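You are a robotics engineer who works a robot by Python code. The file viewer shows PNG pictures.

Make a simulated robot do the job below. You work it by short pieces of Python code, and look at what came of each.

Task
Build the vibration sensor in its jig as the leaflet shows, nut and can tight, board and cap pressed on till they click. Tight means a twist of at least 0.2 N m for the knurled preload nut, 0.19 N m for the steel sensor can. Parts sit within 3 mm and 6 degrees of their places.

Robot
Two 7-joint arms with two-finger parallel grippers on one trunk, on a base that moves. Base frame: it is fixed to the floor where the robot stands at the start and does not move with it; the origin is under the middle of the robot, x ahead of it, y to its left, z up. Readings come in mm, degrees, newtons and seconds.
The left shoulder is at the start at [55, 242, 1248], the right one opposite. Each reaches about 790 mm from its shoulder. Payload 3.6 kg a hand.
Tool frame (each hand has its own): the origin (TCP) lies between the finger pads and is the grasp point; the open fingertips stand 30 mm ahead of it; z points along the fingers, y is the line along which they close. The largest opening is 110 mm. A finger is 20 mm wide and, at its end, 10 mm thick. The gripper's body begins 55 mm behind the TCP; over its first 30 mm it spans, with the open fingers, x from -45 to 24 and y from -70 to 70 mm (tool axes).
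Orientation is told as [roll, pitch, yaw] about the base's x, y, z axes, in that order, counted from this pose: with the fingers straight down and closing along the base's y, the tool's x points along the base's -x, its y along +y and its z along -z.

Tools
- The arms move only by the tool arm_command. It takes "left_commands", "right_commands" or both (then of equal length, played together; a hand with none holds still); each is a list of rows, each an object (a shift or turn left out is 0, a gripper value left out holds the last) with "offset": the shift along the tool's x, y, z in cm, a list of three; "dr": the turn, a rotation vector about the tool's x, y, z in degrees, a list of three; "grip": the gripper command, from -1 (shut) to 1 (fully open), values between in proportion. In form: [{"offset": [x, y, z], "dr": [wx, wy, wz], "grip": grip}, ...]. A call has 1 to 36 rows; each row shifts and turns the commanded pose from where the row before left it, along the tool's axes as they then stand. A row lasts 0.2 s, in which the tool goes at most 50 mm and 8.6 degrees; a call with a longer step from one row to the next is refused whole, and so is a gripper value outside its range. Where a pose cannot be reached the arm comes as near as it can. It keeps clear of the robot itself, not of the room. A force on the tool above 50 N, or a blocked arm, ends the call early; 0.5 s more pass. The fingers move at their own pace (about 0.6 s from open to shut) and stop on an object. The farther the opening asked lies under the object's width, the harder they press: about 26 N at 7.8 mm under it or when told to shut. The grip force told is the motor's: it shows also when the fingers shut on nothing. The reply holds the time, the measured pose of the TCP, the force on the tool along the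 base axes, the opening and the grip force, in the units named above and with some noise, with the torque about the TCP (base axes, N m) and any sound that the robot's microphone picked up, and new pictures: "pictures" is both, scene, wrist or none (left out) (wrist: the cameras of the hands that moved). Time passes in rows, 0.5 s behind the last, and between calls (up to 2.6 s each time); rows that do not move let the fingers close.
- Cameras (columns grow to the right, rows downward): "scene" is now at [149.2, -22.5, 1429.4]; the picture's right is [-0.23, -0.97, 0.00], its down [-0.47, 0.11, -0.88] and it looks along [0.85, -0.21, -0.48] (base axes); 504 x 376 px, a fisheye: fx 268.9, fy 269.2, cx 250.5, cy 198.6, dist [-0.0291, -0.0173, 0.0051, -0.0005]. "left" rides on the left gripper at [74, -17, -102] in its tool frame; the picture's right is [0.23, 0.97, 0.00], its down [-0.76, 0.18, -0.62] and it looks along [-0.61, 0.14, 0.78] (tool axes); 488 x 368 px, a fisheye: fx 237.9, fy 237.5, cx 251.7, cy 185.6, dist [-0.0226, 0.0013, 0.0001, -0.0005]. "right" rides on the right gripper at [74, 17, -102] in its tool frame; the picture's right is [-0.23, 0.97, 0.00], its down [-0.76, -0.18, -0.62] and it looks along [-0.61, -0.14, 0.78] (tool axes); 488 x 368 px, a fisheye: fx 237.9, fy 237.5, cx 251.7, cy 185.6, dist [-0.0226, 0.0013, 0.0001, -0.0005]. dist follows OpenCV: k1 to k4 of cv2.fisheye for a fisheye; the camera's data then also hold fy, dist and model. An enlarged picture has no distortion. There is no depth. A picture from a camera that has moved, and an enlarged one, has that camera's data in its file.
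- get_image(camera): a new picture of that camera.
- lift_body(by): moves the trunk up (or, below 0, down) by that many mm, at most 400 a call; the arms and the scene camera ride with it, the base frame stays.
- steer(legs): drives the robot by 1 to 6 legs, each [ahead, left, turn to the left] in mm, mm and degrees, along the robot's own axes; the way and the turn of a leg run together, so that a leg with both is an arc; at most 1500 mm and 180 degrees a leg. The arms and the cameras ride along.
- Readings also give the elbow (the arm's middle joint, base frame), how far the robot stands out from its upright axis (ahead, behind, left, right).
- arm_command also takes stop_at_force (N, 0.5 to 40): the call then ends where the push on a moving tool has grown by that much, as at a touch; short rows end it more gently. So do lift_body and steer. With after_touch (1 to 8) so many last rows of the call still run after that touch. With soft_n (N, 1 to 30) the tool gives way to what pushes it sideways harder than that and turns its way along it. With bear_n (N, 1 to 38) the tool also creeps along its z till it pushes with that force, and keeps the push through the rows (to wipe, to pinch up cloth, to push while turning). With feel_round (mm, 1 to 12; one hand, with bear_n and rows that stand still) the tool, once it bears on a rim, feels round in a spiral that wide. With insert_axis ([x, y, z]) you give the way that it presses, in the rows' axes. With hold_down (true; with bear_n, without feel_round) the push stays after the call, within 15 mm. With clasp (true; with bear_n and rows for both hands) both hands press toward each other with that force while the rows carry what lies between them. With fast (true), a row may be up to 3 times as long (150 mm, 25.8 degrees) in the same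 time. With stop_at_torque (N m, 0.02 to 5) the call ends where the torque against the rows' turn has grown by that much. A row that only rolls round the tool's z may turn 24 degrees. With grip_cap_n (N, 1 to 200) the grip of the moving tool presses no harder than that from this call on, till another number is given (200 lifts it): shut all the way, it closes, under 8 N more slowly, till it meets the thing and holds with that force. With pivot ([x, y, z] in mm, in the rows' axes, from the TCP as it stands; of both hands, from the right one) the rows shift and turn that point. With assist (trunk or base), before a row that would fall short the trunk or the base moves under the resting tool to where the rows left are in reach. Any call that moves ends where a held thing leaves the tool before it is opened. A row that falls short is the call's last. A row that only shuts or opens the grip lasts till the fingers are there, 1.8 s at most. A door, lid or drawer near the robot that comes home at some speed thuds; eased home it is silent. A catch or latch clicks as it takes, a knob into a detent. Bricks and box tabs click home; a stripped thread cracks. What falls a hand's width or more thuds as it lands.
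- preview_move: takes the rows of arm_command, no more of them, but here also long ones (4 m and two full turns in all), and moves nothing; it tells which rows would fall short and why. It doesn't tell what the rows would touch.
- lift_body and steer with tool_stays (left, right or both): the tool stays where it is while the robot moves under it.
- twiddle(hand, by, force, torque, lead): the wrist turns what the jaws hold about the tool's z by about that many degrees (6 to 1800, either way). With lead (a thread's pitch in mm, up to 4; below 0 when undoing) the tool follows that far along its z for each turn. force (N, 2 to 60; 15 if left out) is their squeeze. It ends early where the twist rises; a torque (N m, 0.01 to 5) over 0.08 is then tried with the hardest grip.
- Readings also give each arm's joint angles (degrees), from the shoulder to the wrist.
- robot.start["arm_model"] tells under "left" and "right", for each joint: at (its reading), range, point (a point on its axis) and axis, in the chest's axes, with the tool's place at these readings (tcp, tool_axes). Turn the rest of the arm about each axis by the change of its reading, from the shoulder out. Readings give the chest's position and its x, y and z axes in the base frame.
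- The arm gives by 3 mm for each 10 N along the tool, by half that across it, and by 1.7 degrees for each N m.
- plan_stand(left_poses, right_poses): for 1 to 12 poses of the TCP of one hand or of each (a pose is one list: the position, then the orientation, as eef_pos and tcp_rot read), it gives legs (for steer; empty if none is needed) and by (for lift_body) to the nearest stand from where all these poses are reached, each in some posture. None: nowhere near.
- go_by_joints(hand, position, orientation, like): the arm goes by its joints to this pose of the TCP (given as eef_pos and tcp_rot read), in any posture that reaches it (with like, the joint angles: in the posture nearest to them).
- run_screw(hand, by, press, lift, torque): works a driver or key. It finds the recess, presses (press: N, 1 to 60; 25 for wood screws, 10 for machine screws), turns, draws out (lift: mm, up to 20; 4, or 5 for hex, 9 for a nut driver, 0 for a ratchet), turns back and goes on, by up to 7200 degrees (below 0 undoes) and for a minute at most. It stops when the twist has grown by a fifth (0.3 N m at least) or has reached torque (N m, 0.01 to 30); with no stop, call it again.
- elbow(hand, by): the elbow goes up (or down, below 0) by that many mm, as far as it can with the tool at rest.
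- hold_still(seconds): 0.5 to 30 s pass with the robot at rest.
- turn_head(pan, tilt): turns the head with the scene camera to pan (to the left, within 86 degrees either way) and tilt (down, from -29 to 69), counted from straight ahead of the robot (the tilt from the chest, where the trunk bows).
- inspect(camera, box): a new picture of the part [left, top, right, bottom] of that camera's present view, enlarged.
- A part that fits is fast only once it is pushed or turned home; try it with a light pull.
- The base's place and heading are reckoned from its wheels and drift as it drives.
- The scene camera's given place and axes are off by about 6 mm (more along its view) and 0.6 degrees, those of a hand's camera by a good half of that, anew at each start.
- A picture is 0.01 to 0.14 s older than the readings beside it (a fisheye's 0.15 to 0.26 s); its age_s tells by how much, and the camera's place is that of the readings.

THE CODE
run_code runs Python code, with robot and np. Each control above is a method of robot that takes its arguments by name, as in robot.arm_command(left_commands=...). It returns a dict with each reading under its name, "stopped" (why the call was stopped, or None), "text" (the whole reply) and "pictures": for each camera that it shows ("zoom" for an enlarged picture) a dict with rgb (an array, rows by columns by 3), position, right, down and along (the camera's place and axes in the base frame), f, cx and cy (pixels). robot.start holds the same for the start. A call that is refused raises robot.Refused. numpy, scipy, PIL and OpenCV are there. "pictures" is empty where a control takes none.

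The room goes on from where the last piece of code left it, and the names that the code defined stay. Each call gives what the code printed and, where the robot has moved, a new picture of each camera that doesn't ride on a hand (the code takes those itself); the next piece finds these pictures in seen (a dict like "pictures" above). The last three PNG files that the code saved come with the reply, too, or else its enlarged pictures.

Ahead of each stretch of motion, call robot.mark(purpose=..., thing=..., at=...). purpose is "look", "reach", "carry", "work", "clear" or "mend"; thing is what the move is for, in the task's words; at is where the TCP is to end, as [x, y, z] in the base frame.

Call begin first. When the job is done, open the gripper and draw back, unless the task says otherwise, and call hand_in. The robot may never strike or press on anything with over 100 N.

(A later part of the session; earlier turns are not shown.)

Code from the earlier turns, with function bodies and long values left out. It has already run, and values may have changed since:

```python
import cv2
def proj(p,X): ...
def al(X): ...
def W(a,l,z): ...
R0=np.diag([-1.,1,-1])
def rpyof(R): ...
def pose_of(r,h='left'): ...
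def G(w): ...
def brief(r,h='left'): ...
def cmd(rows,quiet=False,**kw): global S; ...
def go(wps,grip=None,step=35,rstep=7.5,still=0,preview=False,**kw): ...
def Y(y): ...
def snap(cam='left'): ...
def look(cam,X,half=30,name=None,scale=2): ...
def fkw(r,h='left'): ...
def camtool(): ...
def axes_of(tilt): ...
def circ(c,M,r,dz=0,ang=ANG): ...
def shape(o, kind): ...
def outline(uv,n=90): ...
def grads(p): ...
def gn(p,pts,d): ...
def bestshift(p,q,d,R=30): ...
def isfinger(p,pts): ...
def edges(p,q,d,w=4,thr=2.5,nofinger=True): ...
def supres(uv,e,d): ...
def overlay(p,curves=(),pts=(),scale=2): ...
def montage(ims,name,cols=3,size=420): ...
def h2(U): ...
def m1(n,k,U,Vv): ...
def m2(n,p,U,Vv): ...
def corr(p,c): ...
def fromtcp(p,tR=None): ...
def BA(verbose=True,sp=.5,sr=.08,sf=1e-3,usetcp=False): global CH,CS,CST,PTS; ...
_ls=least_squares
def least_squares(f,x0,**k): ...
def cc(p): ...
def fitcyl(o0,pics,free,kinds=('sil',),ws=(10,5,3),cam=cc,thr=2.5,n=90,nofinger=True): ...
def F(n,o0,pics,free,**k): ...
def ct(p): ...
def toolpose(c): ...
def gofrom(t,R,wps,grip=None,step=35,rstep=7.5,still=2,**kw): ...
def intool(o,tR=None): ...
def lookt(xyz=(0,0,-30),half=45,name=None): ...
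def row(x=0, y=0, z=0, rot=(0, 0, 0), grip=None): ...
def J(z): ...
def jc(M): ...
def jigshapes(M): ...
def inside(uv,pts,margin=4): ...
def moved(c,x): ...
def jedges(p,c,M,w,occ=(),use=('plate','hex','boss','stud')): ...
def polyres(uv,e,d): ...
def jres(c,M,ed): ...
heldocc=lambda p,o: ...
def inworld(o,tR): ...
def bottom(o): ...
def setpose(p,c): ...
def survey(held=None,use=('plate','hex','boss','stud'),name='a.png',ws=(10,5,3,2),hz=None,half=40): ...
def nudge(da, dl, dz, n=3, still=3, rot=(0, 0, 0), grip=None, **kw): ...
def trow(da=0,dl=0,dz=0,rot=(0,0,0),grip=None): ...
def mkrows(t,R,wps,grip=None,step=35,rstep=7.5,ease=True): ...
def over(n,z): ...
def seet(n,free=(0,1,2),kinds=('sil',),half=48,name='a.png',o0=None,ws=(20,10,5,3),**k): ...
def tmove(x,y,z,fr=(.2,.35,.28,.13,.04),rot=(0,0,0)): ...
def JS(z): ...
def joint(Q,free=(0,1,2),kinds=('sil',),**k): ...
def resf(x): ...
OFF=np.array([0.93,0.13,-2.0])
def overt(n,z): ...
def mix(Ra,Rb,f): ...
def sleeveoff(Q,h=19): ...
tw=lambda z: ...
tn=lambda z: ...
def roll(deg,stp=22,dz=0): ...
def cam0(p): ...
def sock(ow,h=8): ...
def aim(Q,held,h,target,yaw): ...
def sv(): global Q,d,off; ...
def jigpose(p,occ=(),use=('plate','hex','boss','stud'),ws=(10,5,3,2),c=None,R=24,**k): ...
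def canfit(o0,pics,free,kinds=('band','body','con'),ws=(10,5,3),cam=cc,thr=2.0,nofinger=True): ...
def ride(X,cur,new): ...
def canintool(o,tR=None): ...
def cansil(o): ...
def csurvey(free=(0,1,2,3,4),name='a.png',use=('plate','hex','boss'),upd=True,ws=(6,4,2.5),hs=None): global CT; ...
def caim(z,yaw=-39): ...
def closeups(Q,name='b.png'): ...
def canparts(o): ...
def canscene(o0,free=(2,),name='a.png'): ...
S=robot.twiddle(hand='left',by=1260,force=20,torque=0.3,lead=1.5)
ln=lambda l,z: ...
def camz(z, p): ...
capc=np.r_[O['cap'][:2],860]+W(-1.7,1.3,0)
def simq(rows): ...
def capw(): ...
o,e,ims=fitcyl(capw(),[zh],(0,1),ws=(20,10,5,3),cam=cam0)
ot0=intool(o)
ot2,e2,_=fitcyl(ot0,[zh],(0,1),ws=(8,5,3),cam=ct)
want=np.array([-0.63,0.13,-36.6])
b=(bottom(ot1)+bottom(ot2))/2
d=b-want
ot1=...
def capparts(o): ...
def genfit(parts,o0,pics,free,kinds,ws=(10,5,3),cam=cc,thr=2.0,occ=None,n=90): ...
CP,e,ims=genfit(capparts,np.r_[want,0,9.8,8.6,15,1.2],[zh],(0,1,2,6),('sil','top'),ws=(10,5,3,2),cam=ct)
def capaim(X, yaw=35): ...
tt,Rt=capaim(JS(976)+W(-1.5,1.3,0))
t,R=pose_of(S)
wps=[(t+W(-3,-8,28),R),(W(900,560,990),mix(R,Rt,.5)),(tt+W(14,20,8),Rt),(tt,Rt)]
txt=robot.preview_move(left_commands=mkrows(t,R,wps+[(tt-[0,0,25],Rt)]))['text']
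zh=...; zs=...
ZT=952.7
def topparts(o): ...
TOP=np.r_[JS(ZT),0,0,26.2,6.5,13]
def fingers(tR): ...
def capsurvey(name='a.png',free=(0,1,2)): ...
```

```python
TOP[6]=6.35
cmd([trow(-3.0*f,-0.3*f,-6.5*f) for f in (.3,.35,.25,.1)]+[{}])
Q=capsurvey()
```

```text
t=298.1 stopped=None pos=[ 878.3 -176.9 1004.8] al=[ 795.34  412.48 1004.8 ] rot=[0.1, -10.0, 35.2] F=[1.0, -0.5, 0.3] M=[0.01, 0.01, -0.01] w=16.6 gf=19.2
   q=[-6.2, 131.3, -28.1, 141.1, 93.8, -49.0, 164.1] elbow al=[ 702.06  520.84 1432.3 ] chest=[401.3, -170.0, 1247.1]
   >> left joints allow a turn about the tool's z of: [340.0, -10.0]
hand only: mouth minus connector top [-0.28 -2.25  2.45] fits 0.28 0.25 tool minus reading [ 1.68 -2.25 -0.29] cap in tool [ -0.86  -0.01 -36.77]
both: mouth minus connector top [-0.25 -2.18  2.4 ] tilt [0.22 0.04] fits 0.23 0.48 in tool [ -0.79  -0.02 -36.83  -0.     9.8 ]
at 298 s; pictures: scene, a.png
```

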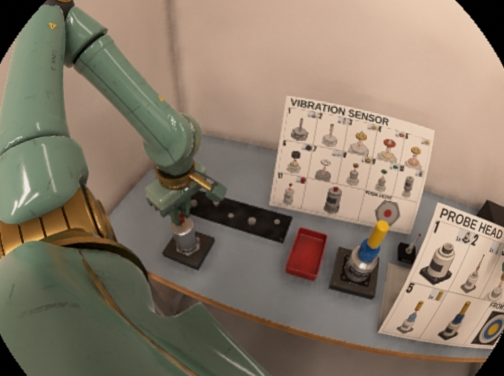

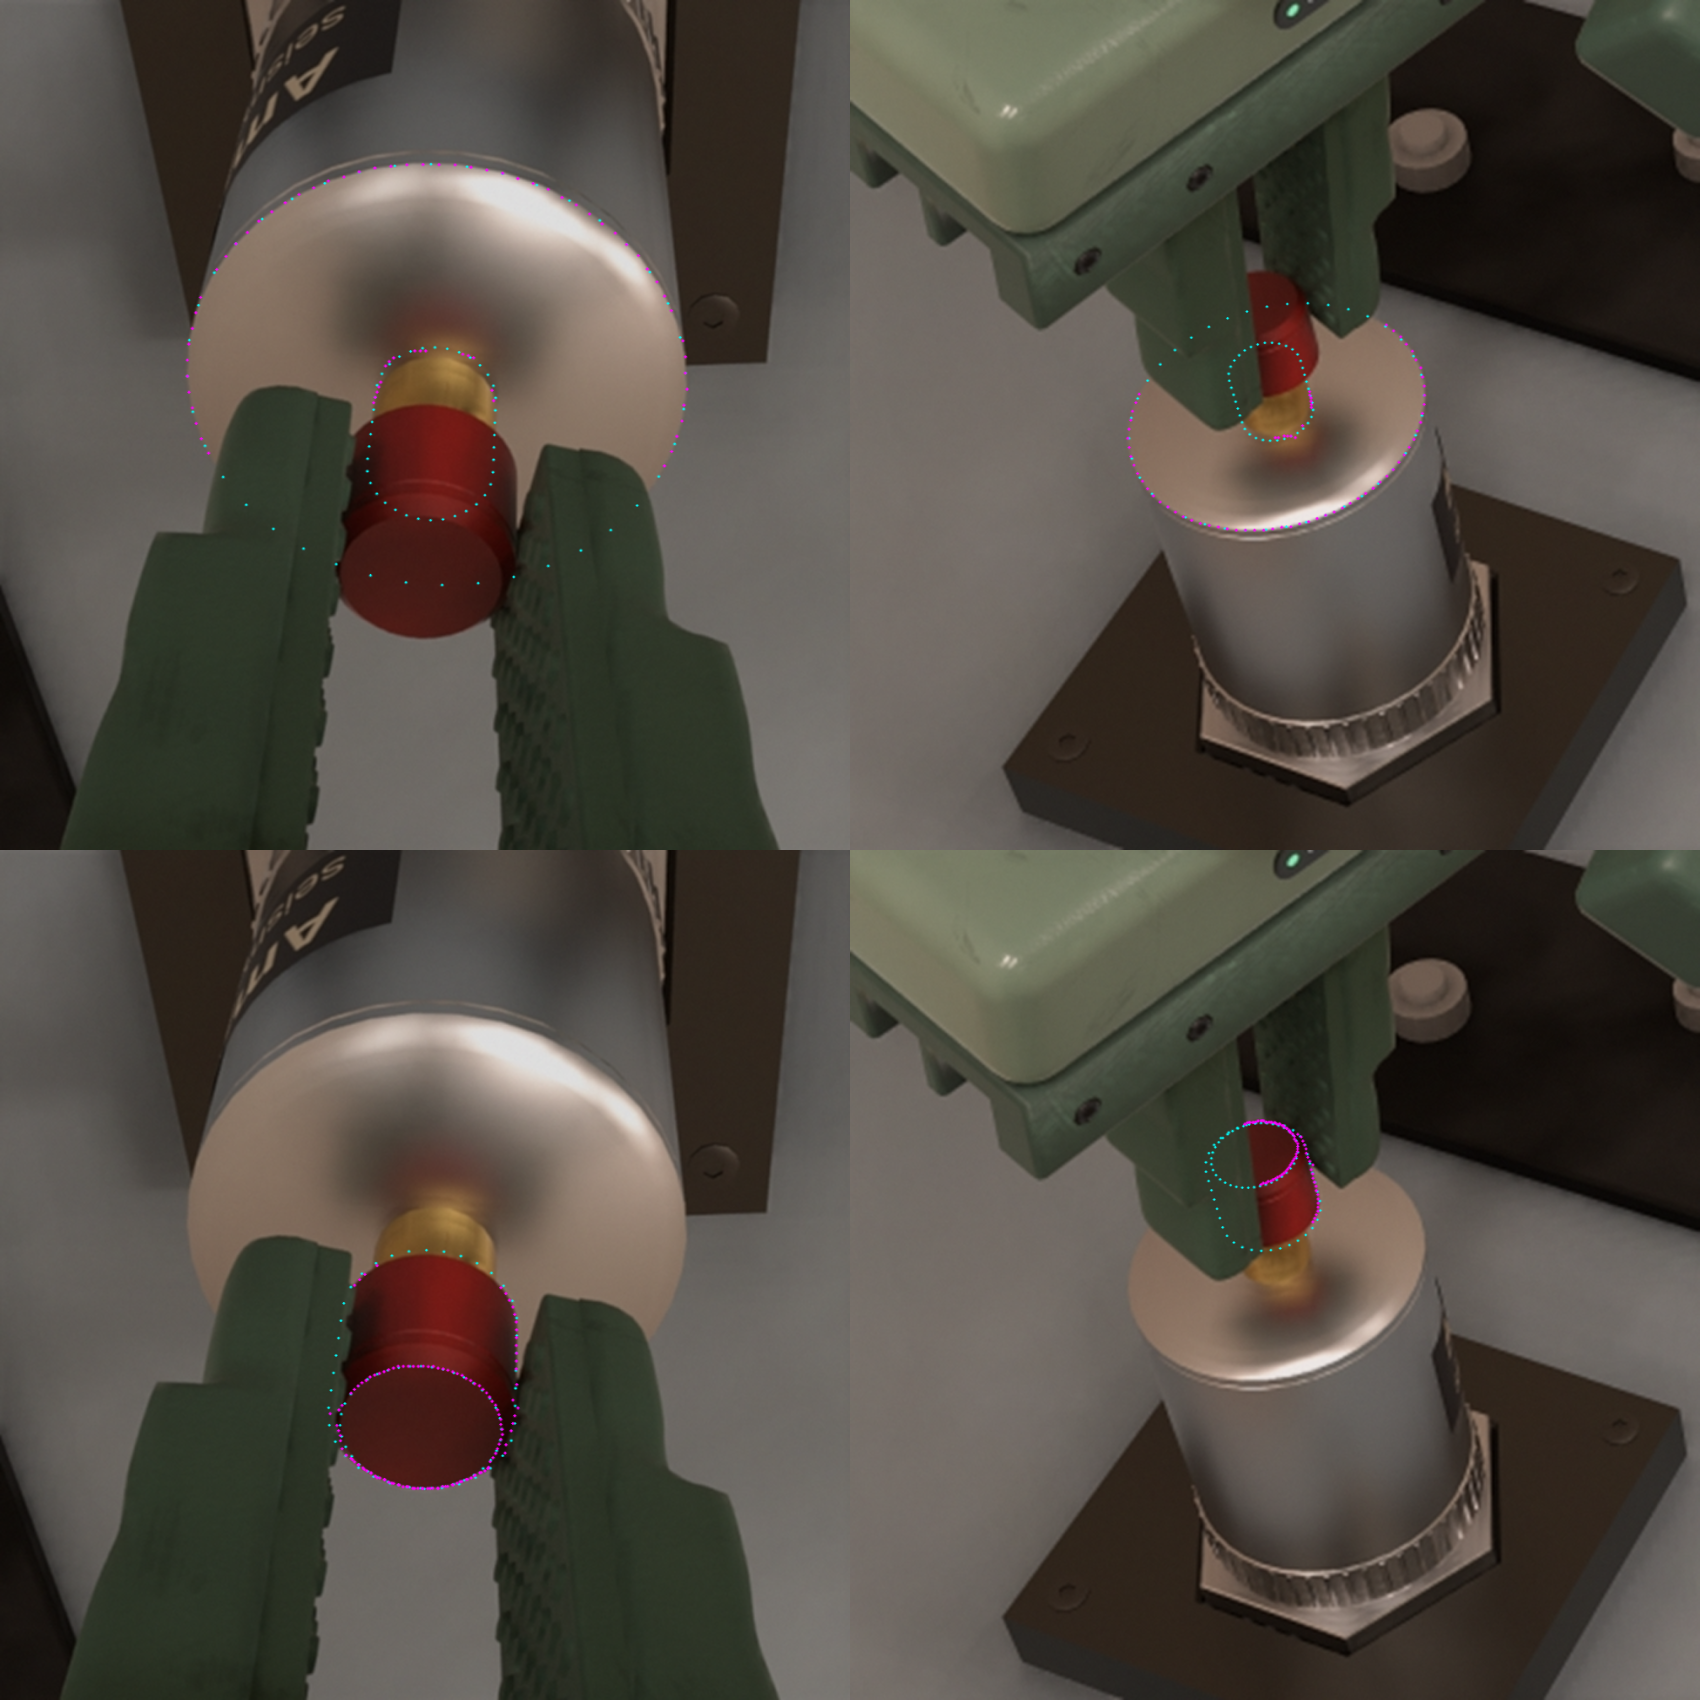

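```python
CP[:3]=[-0.8,-0.02,-36.8]; CP[:3]+=axes_of(CP[3:5])[:,2]*0.6; CP[6]=15.0
def topparts(o):
    c=np.array(o[:3]); M=axes_of(o[3:5]); r,rc,hc=o[5:8]
    return dict(disc=circ(c,M,r),con=np.vstack([circ(c,M,rc,0.8),circ(c,M,rc,hc-1),circ(c,M,rc-.7,hc)]),ctop=circ(c,M,rc-.7,hc))
TOP[7]=13.3
cmd([trow(0.26*f,2.1*f,-1.0*f) for f in (.4,.4,.2)]+[{}])
Q=capsurvey()
```

```text
t=299.2 stopped=None pos=[ 879.6 -175.2 1005.4] al=[ 795.29  414.62 1005.4 ] rot=[0.1, -9.9, 35.2] F=[-0.4, -0.2, 0.7] M=[0.01, -0.01, -0.02] w=16.6 gf=18.8
   q=[-5.8, 131.3, -28.8, 141.0, 93.7, -48.8, 163.5] elbow al=[ 703.25  520.   1433.8 ] chest=[401.2, -170.1, 1247.1]
   >> left joints allow a turn about the tool's z of: [340.0, -10.0]
hand only: mouth minus connector top [-0.04 -0.37  1.55] fits 0.26 0.27 tool minus reading [ 1.96 -2.7  -1.83] cap in tool [ -0.56   0.02 -36.47]
both: mouth minus connector top [-0.03 -0.58  1.84] tilt [0.12 0.07] fits 0.24 0.48 in tool [ -0.7   -0.05 -36.15   0.     9.8 ]
at 299 s; pictures: scene, a.png
```

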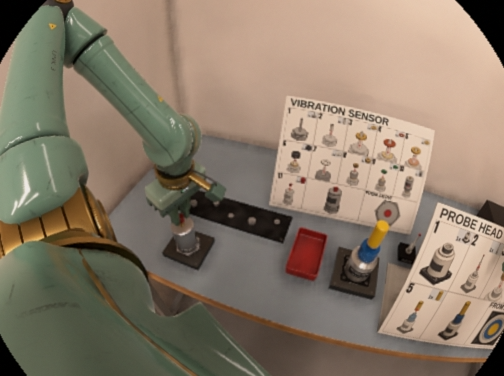

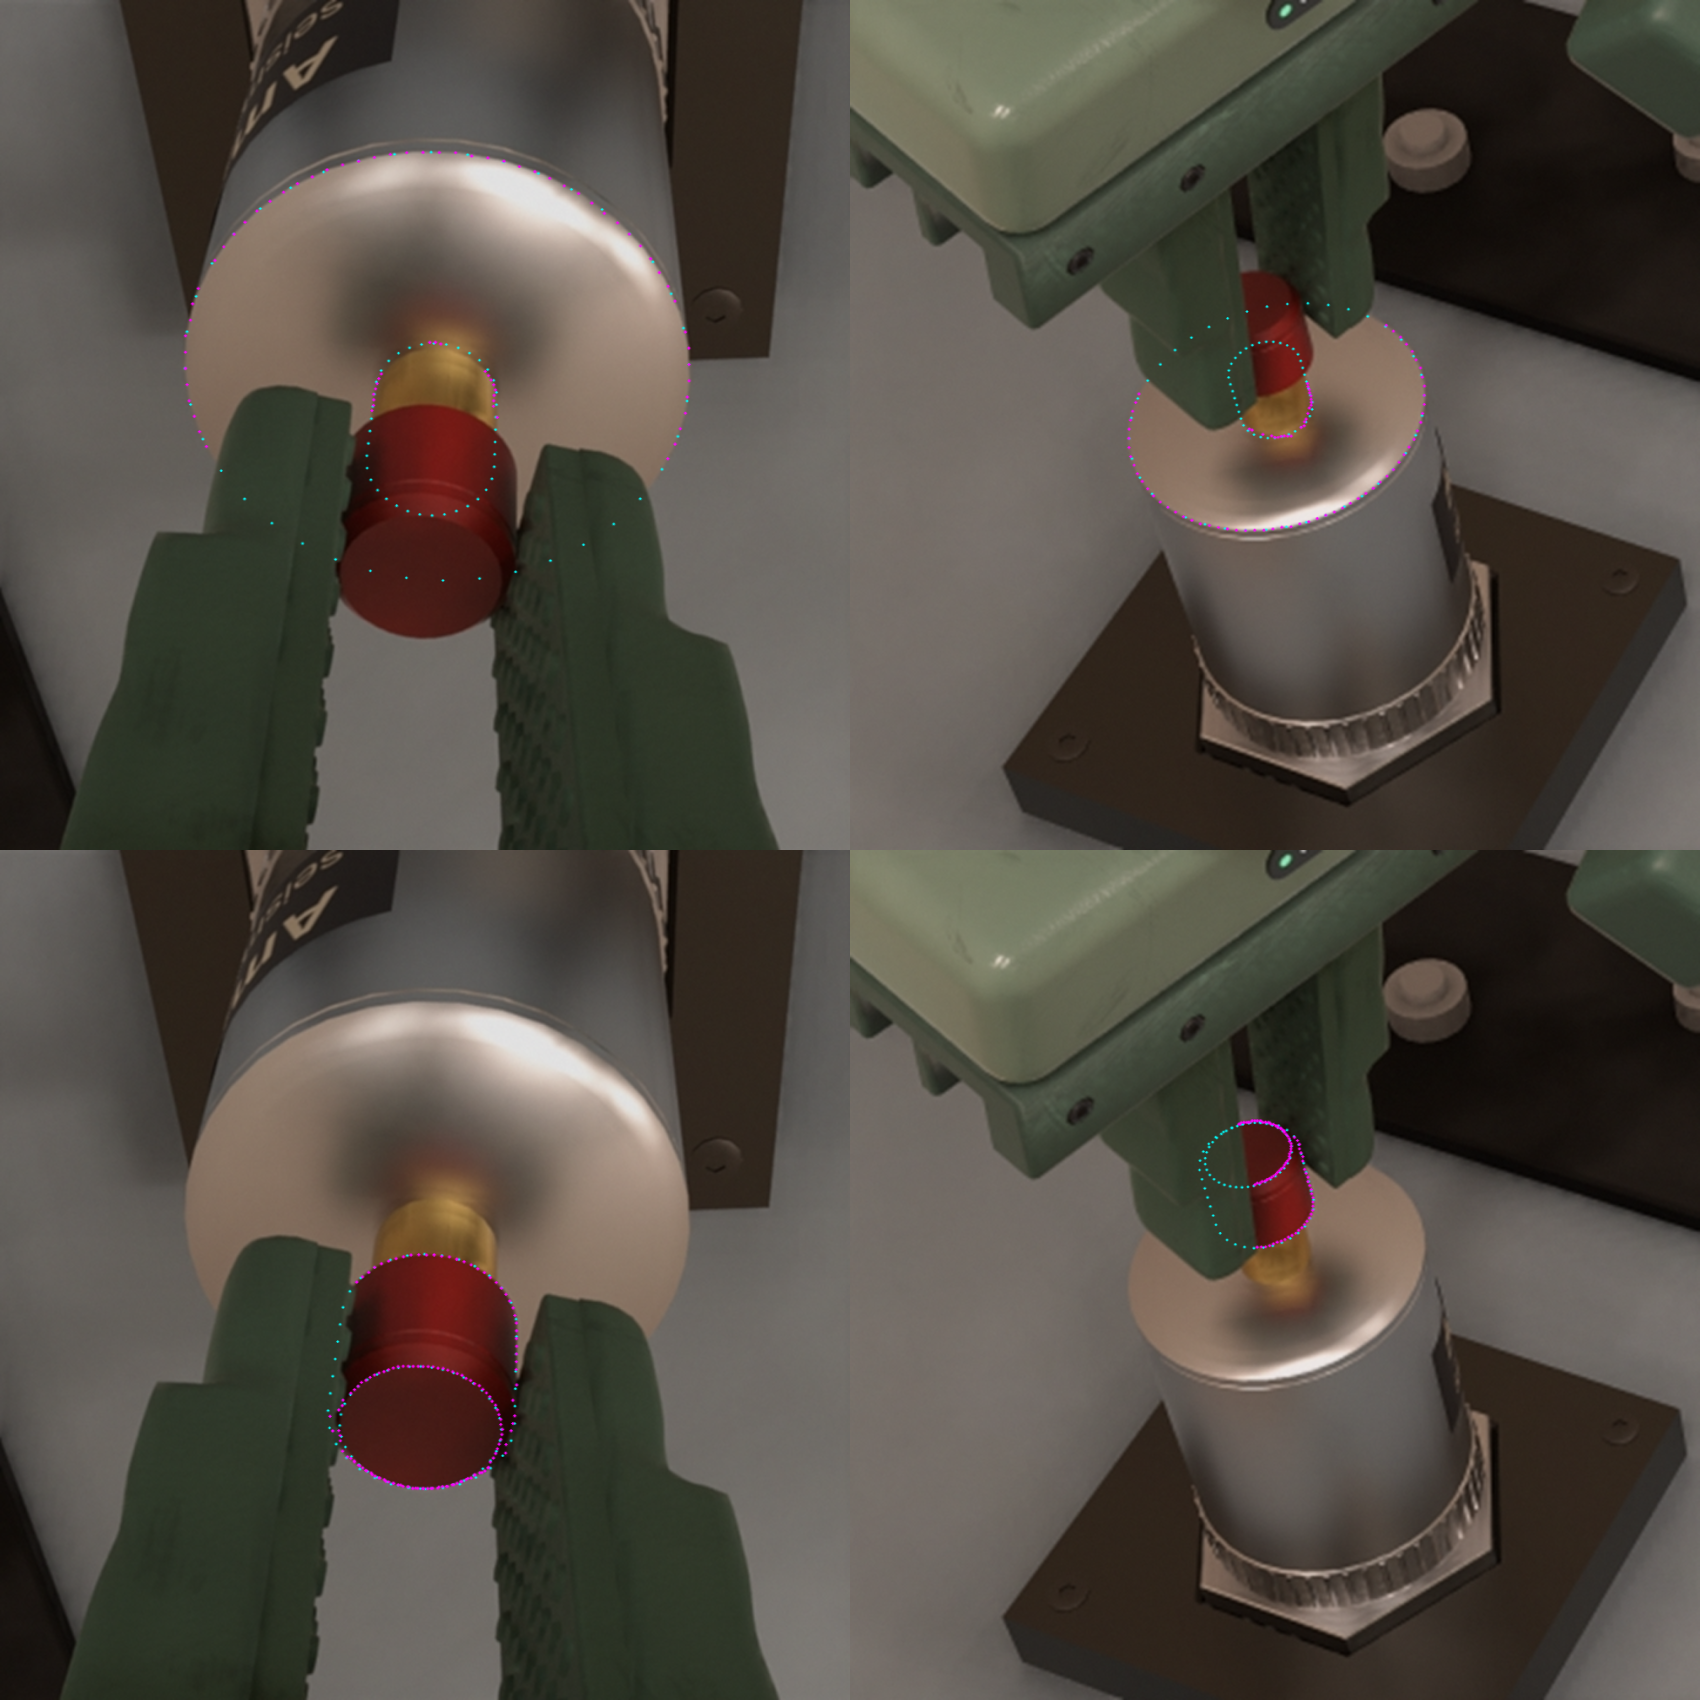

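```python
robot.mark(purpose="work", thing="cap", at=(np.array(S['left_eef_pos'])-[0,0,14]).tolist())
cmd([trow(0.02,0.3,-0.4),trow(0,0.15,-0.6)]+[trow(dz=-0.8) for _ in range(20)],stop_at_force=3.5)
Q=capsurvey()
```

```text
t=301.1 stopped=stopped in row 7 (left hand): the force on the tool changed by as much as was asked; the commanded pose now lies on the row's line, as far along as the tool got pos=[ 879.9 -175.2 1001.6] al=[ 795.52  414.81 1001.6 ] rot=[0.1, -9.9, 35.2] F=[-1.4, -0.2, 0.3] M=[-0.02, 0.06, -0.01] w=16.6 gf=19.2
   q=[-6.3, 130.7, -28.9, 140.7, 92.8, -48.7, 163.9] elbow al=[ 705.99  521.05 1430.  ] chest=[401.0, -170.2, 1247.1]
   >> left joints allow a turn about the tool's z of: [340.0, -10.0]
   >> stopped in row 7 (left hand): the force on the tool changed by as much as was asked; the commanded pose now lies on the row's line, as far along as the tool got
hand only: mouth minus connector top [ 0.01  0.53 -1.25] fits 0.26 0.25 tool minus reading [ 1.77 -1.96 -0.86] cap in tool [ -0.58   0.01 -36.43]
both: mouth minus connector top [ 0.02  0.29 -0.92] tilt [0.12 0.07] fits 0.25 0.49 in tool [ -0.74  -0.06 -36.08   0.     9.8 ]
at 301 s; pictures: scene, a.png
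```

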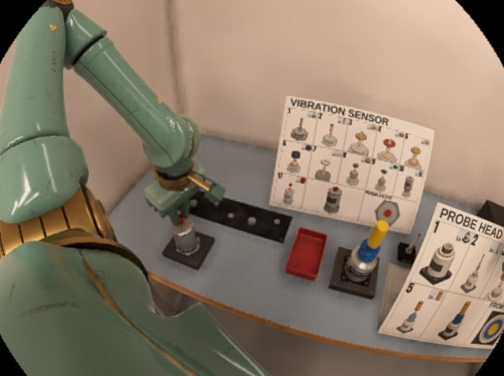

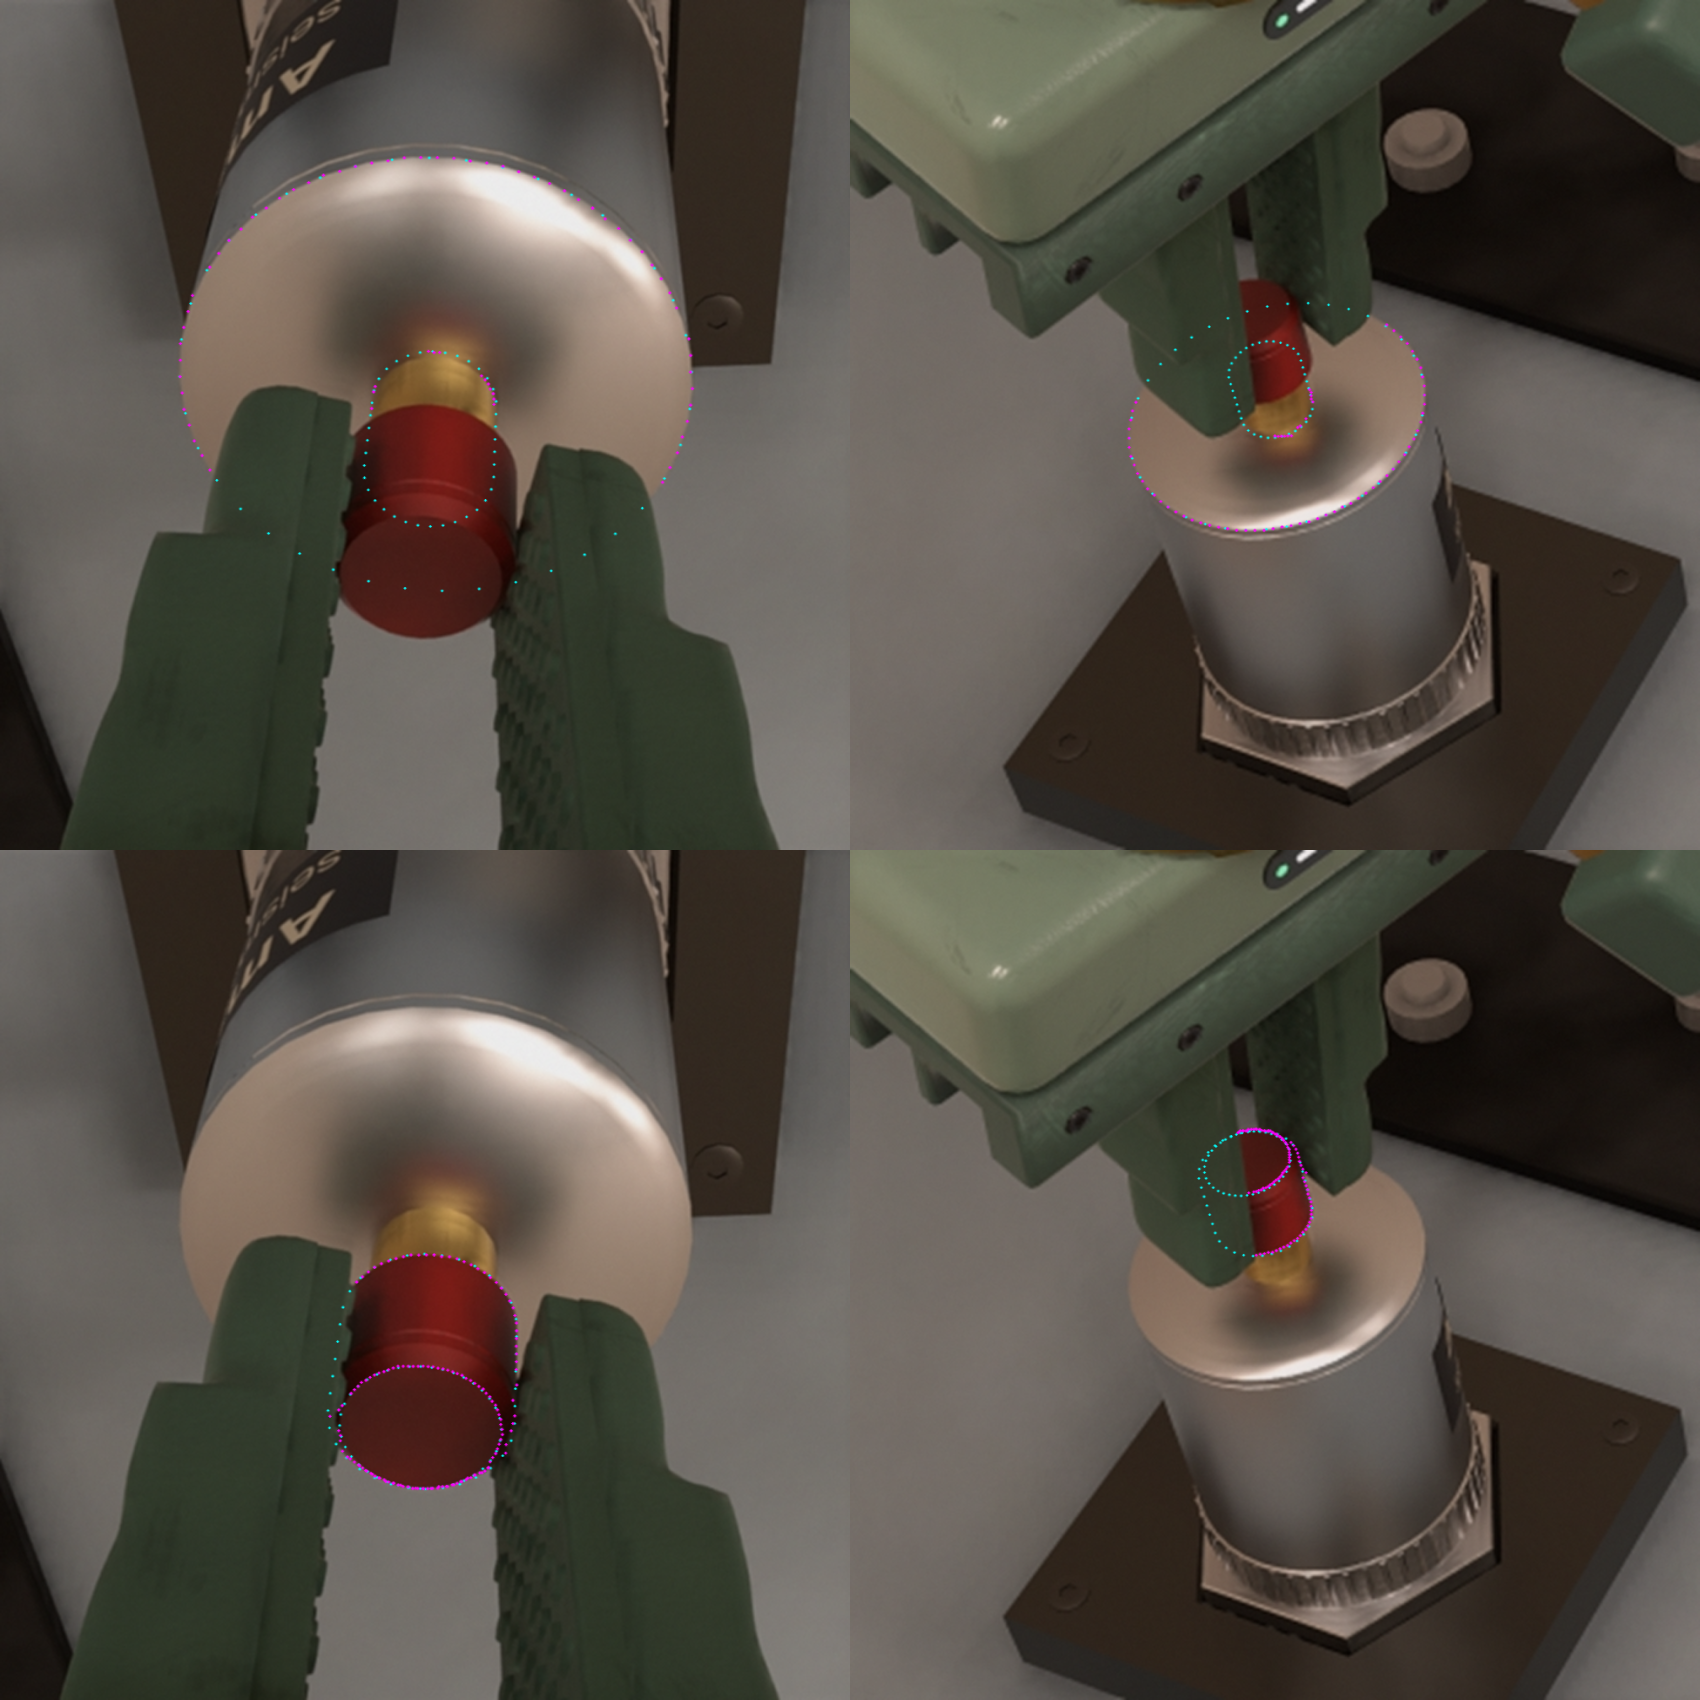

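```python
tR0=zh['tcp']
occ_t=fingers((np.zeros(3),R0))+[capparts(CP)['sil']]
o0=TOP.copy(); o0[:3]+=W(-3.3,0.2,0)
ot,e1,im1=genfit(topparts,intool(o0,tR0),[zh],(0,1,2),('disc',),ws=(8,4,2),cam=ct,occ=occ_t)
def tp2(o):
    c=np.array(o[:3]); M=axes_of(o[3:5]); r,rc,hc,rt,zb=o[5:10]
    return dict(disc=circ(c,M,r),con=np.vstack([circ(c,M,rc,zb),circ(c,M,rc,hc-.5),circ(c,M,rt,hc)]),ctop=circ(c,M,rt,hc))
o2,e2,im2=genfit(tp2,np.r_[ot,5.8,0.8],[zh],(6,7,8,9),('con','ctop'),ws=(6,3,2),cam=ct,occ=occ_t); print(o2[5:],e2)
tv=TOP[:3]-tR0[1]@R0@ot[:3]; cw=inworld(CP,(tv,tR0[1])); oc=fingers((tv,tR0[1]))+[capparts(cw)['sil']]
os_,e,_=genfit(topparts,o0,[zs],(0,1),('disc',),ws=(14,6,3,2),cam=cam0,occ=[P_+W(-2,1.3,0) for P_ in oc])
o3,e3,im3=genfit(tp2,np.r_[os_,5.8,0.8],[zs],(6,7,8,9),('con','ctop'),ws=(4,3,2),cam=cam0,occ=[P_+os_[:3]-TOP[:3] for P_ in oc]); print(o3[5:],e3)
z1=lookt((0,0,-36),28)
acc=[look('scene',JS(962),30) for _ in range(5)]; za=dict(acc[0]); za['rgb']=np.mean([a_['rgb'].astype(float) for a_ in acc],0).astype(np.uint8)
u,v=proj(cam0(za),JS(964)+W(-2,1.3,0)); crop=cv2.resize(za['rgb'][int(v)-60:int(v)+60,int(u)-60:int(u)+60],None,fx=8,fy=8,interpolation=cv2.INTER_CUBIC)
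montage(im2+im3+[overlay(z1),crop],'a.png',2,850)
for i in range(3): capsurvey('b.png')
import os; os.remove('b.png')
```

```text
[26.2   6.39 14.13  5.7   1.77] 0.2674806934616214
[26.2   6.4  14.16  5.49  2.27] 0.21675353326139657
hand only: mouth minus connector top [ 0.01  0.52 -1.22] fits 0.27 0.26 tool minus reading [ 1.77 -1.99 -0.8 ] cap in tool [ -0.56   0.02 -36.47]
both: mouth minus connector top [ 0.02  0.3  -0.91] tilt [0.12 0.07] fits 0.25 0.48 in tool [ -0.72  -0.05 -36.13   0.     9.8 ]
hand only: mouth minus connector top [ 0.    0.49 -1.18] fits 0.25 0.27 tool minus reading [ 1.77 -2.   -0.8 ] cap in tool [ -0.58   0.01 -36.43]
both: mouth minus connector top [ 0.01  0.31 -0.92] tilt [0.12 0.07] fits 0.24 0.49 in tool [ -0.71  -0.05 -36.14   0.     9.8 ]
hand only: mouth minus connector top [-0.01  0.47 -1.14] fits 0.25 0.27 tool minus reading [ 1.76 -2.01 -0.77] cap in tool [ -0.59   0.   -36.42]
both: mouth minus connector top [-0.    0.28 -0.88] tilt [0.12 0.07] fits 0.25 0.47 in tool [ -0.72  -0.05 -36.12   0.     9.8 ]
at 301 s; pictures: a.png
```

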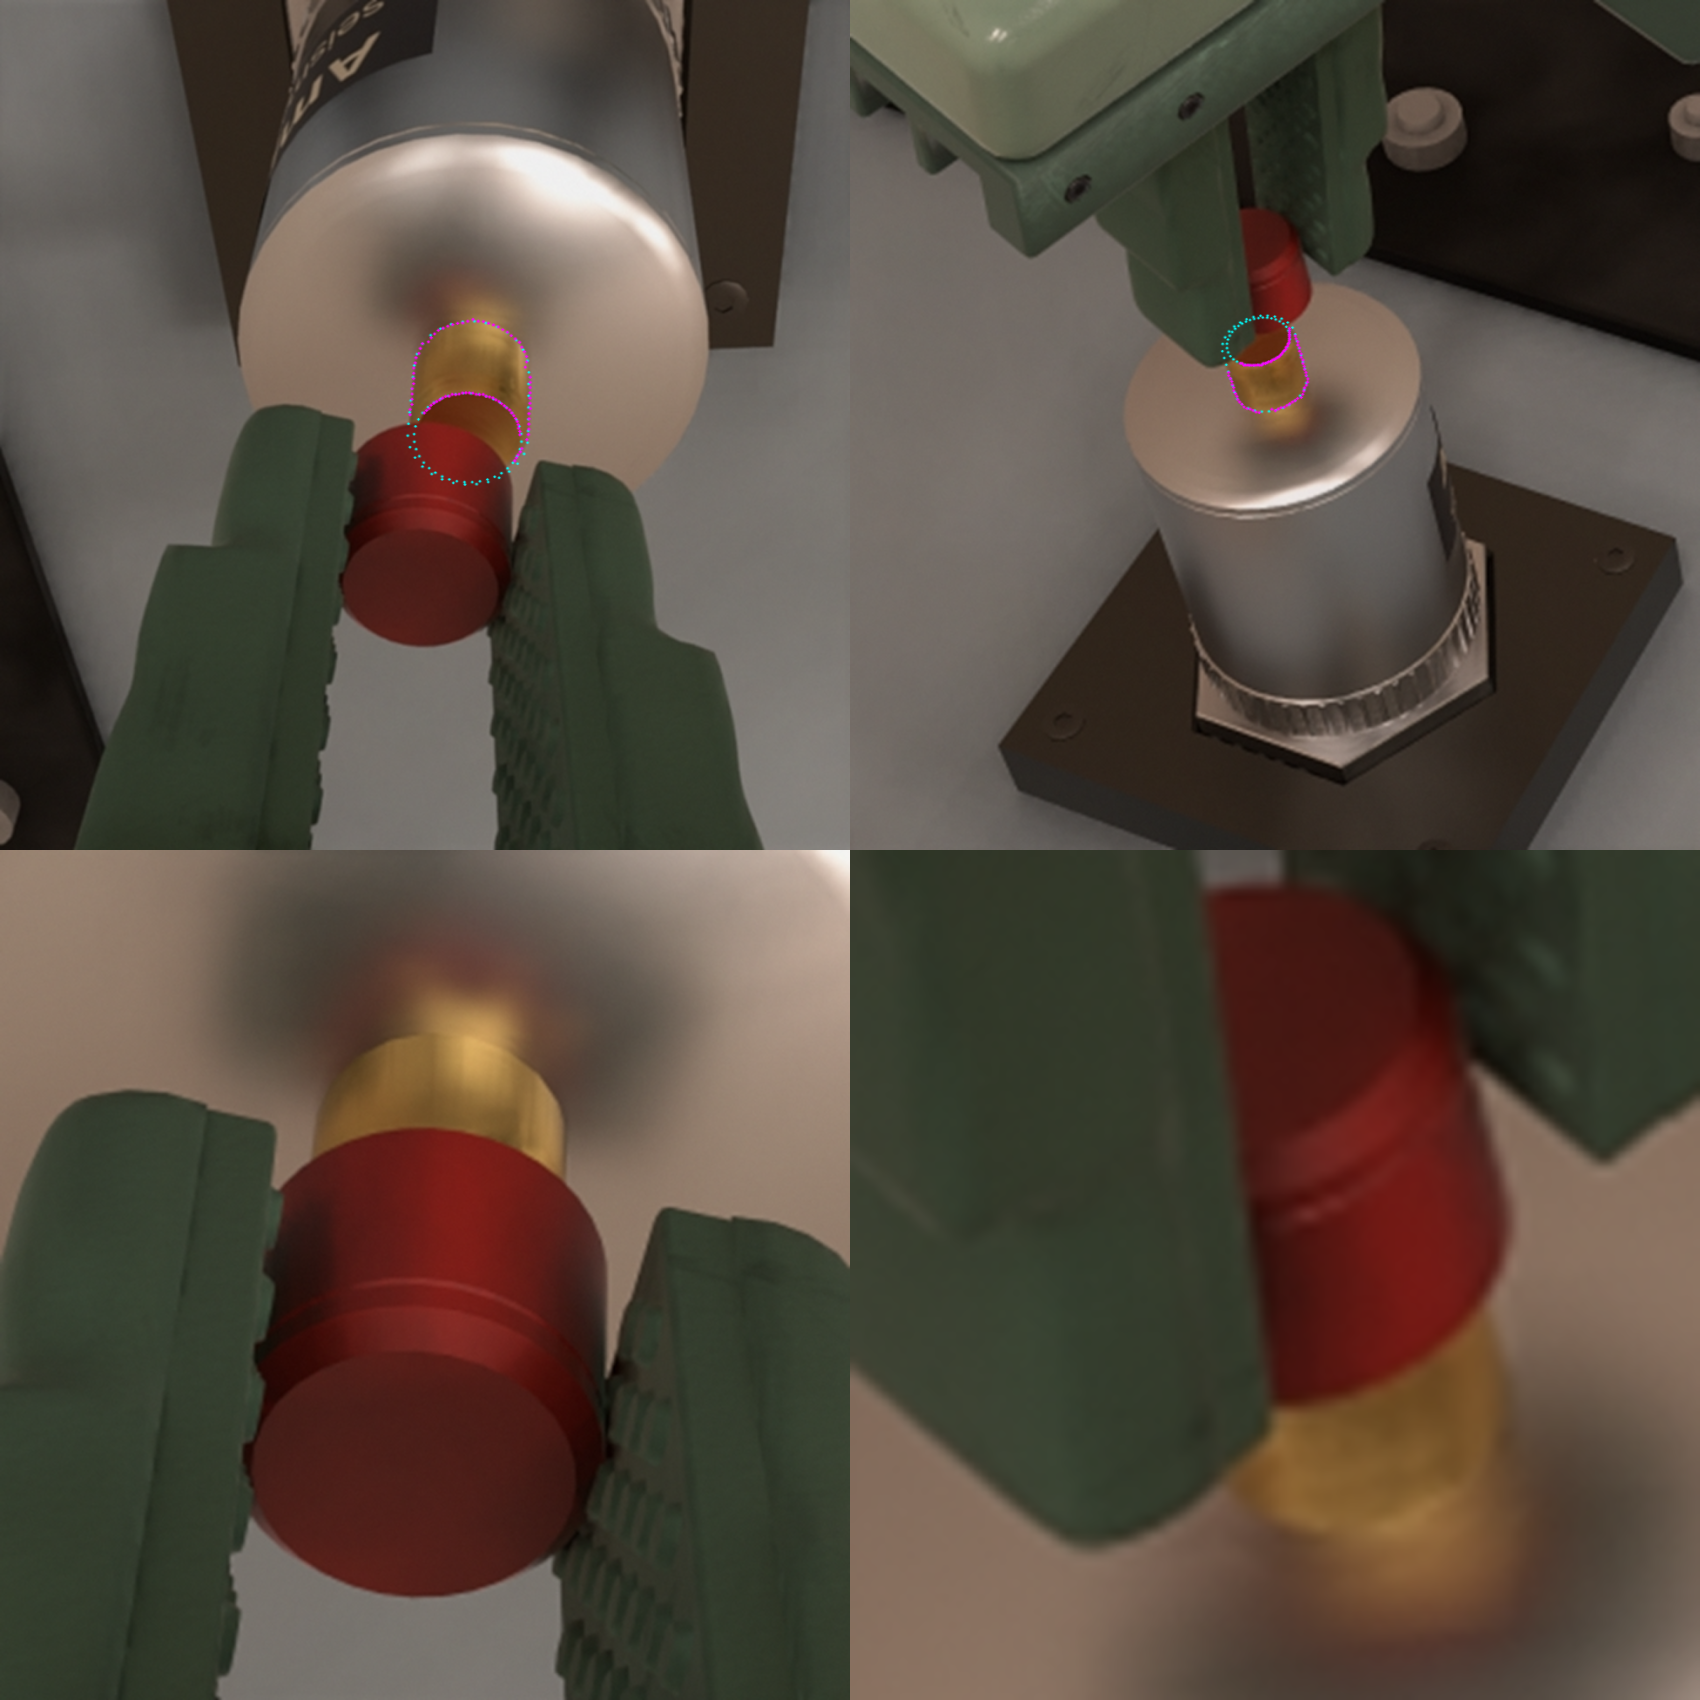

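```python
def topparts(o):
    c=np.array(o[:3]); M=axes_of(o[3:5]); r,rc,hc=o[5:8]
    return dict(disc=circ(c,M,r),con=np.vstack([circ(c,M,rc,1.9),circ(c,M,rc,hc-1.5),circ(c,M,5.7,hc)]),ctop=circ(c,M,5.7,hc))
TOP[6:8]=[6.4,14.1]
Q=capsurvey(); d=Q['d']; print(d)
if np.hypot(*d[:2])<0.9:
    cmd([trow(-d[0],-d[1]*1.15,0.1)]+[trow(dz=-0.7) for _ in range(20)],stop_at_force=5)
    Q=capsurvey()
```

```text
hand only: mouth minus connector top [ 0.04  0.49 -1.97] fits 0.26 0.25 tool minus reading [ 1.8  -2.   -0.78] cap in tool [ -0.57   0.01 -36.44]
both: mouth minus connector top [ 0.04  0.31 -1.71] tilt [0.12 0.07] fits 0.26 0.49 in tool [ -0.7   -0.04 -36.15   0.     9.8 ]
[ 0.04  0.4  -1.84]
t=305.4 stopped=stopped in row 19 (left hand): the force on the tool changed by as much as was asked; the commanded pose now lies on the row's line, as far along as the tool got pos=[ 879.9 -175.4  992.5] al=[795.65 414.65 992.5 ] rot=[0.1, -9.9, 35.2] F=[-0.7, -2.2, 0.0] M=[-0.05, 0.02, -0.03] w=16.6 gf=18.7
   q=[-8.1, 129.1, -28.4, 140.3, 90.2, -49.1, 166.0] elbow al=[ 709.74  528.04 1421.3 ] chest=[400.9, -170.4, 1247.0]
   >> left joints allow a turn about the tool's z of: [340.0, 0.0]
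   >> stopped in row 19 (left hand): the force on the tool changed by as much as was asked; the commanded pose now lies on the row's line, as far along as the tool got
hand only: mouth minus connector top [ -0.06   0.01 -10.03] fits 0.25 0.22 tool minus reading [ 1.62 -1.84 -0.29] cap in tool [ -0.96  -0.08 -35.81]
both: mouth minus connector top [ -0.03   0.31 -10.35] tilt [0.12 0.07] fits 0.24 0.31 in tool [ -0.72  -0.03 -36.17   0.     9.8 ]
at 305 s; pictures: scene, a.png
```

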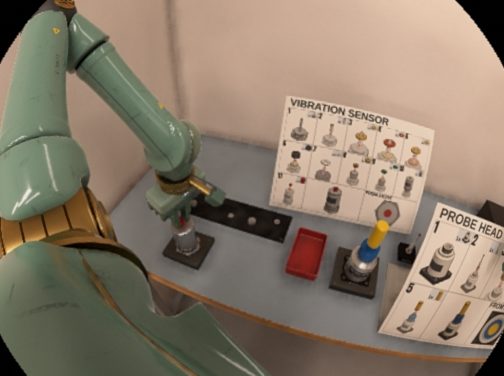

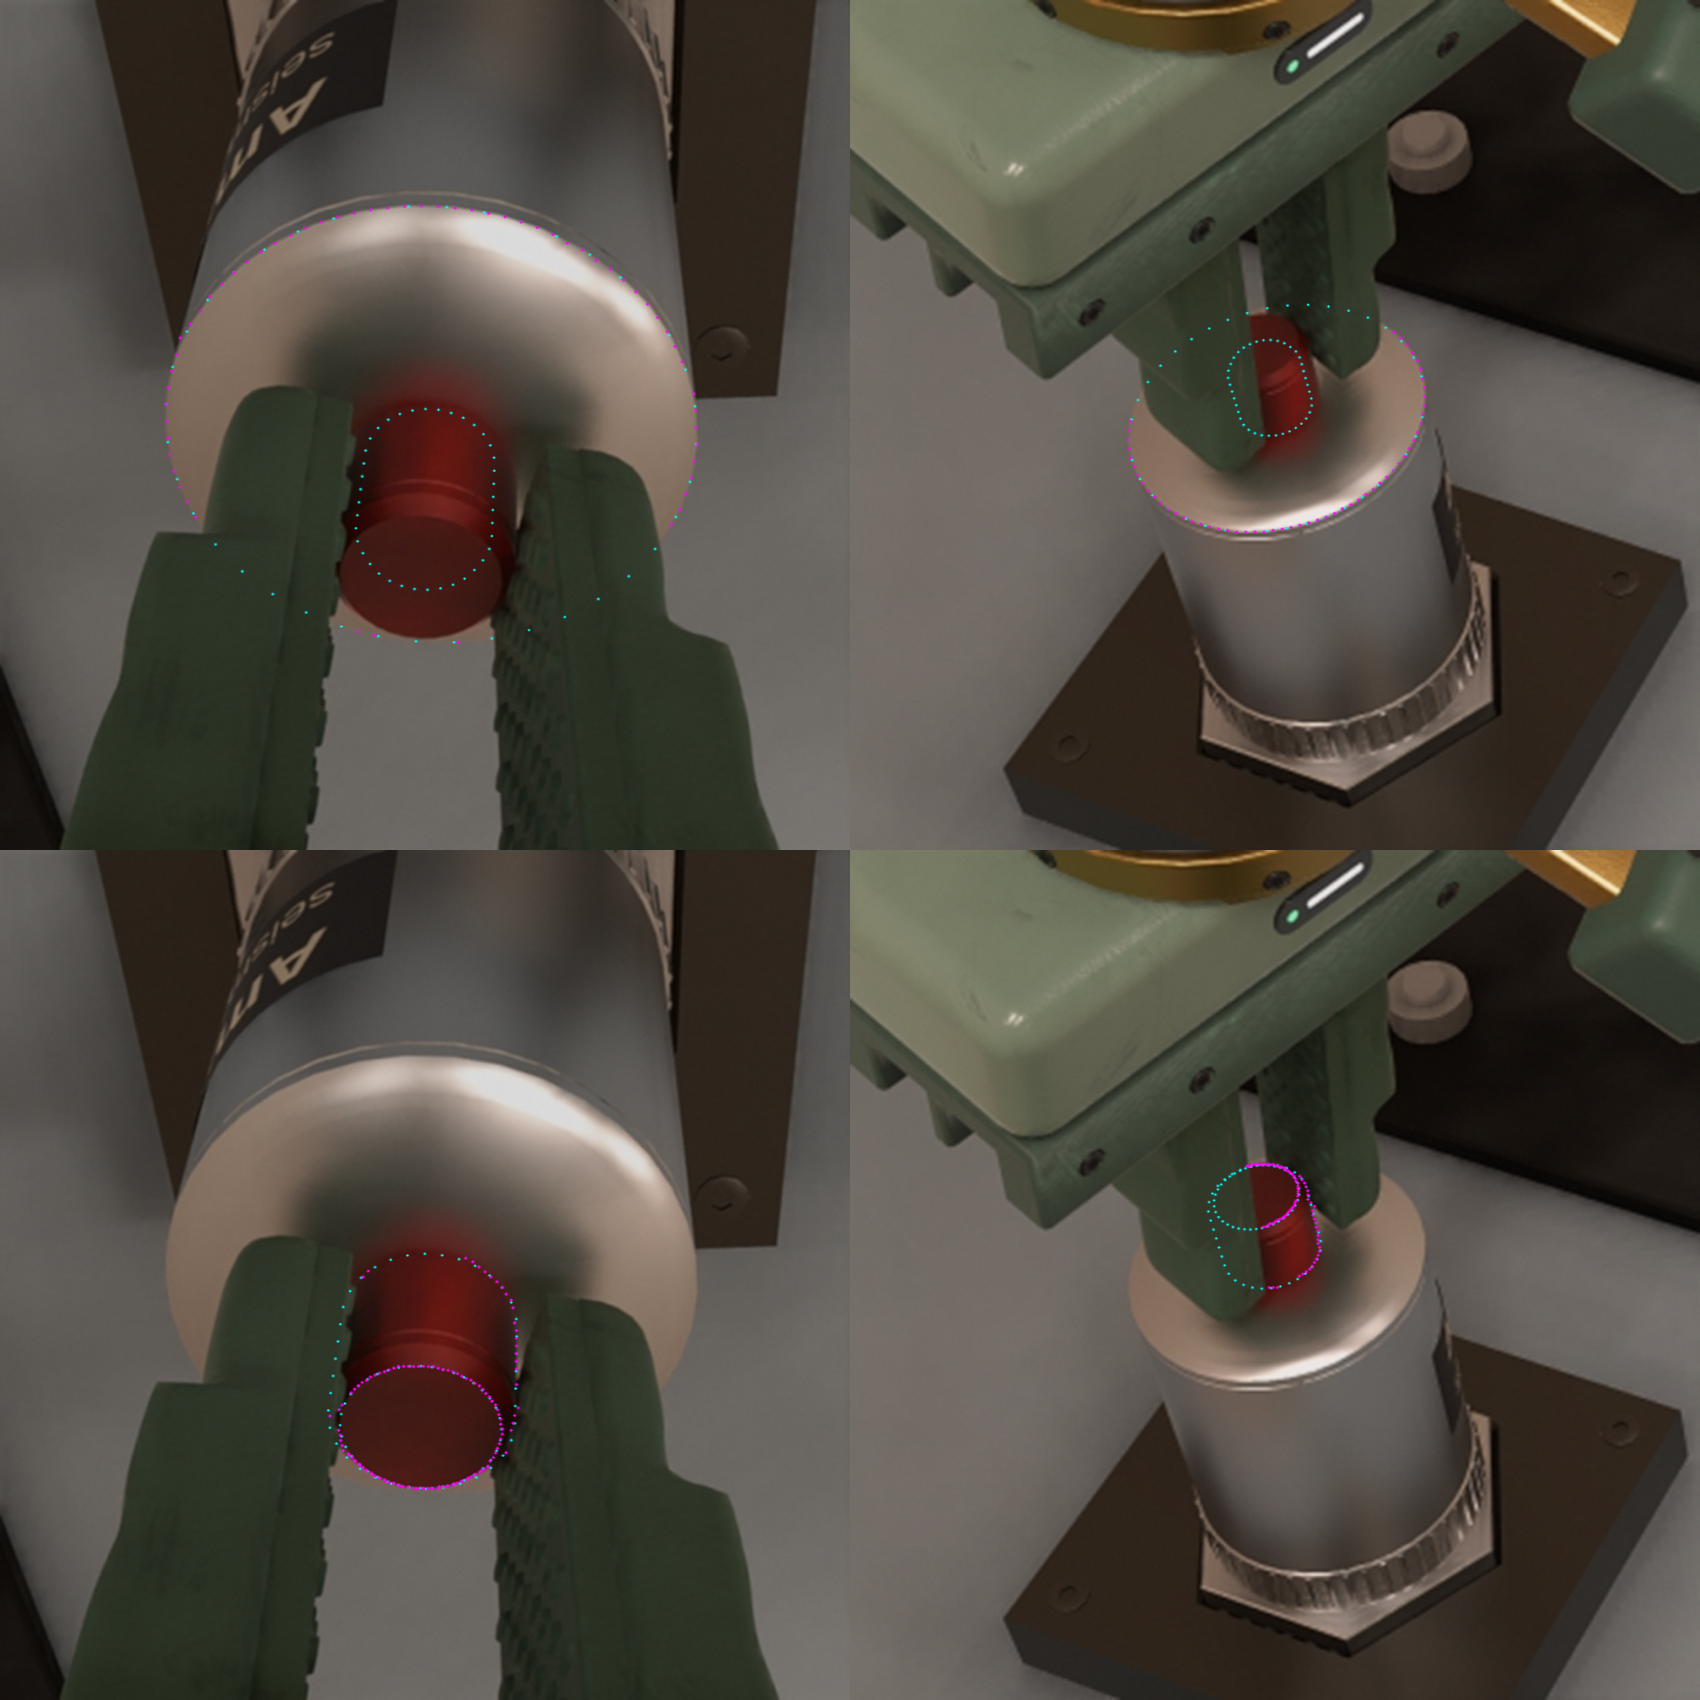

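```python
cmd([trow(dz=-0.6) for _ in range(13)],stop_at_force=15)
Q=capsurvey()
```

```text
t=308.3 stopped=stopped in row 12 (left hand): the force on the tool changed by as much as was asked; the commanded pose now lies on the row's line, as far along as the tool got pos=[ 878.6 -176.   991.4] al=[795.01 413.37 991.4 ] rot=[-0.1, -10.1, 35.0] F=[-1.8, -2.2, 1.6] M=[-0.06, -0.02, 0.0] w=16.6 gf=19.4
   q=[-8.3, 128.9, -28.3, 140.4, 89.5, -49.2, 166.6] elbow al=[ 711.44  526.72 1421.1 ] chest=[400.9, -170.4, 1247.0]
   >> left joints allow a turn about the tool's z of: [340.0, 0.0]
   >> heard: snap
   >> stopped in row 12 (left hand): the force on the tool changed by as much as was asked; the commanded pose now lies on the row's line, as far along as the tool got
hand only: mouth minus connector top [  0.04  -0.02 -11.67] fits 0.25 0.23 tool minus reading [ 2.13 -0.95 -0.59] cap in tool [ -0.71  -0.05 -36.11]
both: mouth minus connector top [  0.04  -0.11 -11.54] tilt [ 0.26 -0.18] fits 0.24 0.45 in tool [ -0.78  -0.08 -35.97  -0.     9.8 ]
at 308 s; pictures: scene, a.png
```

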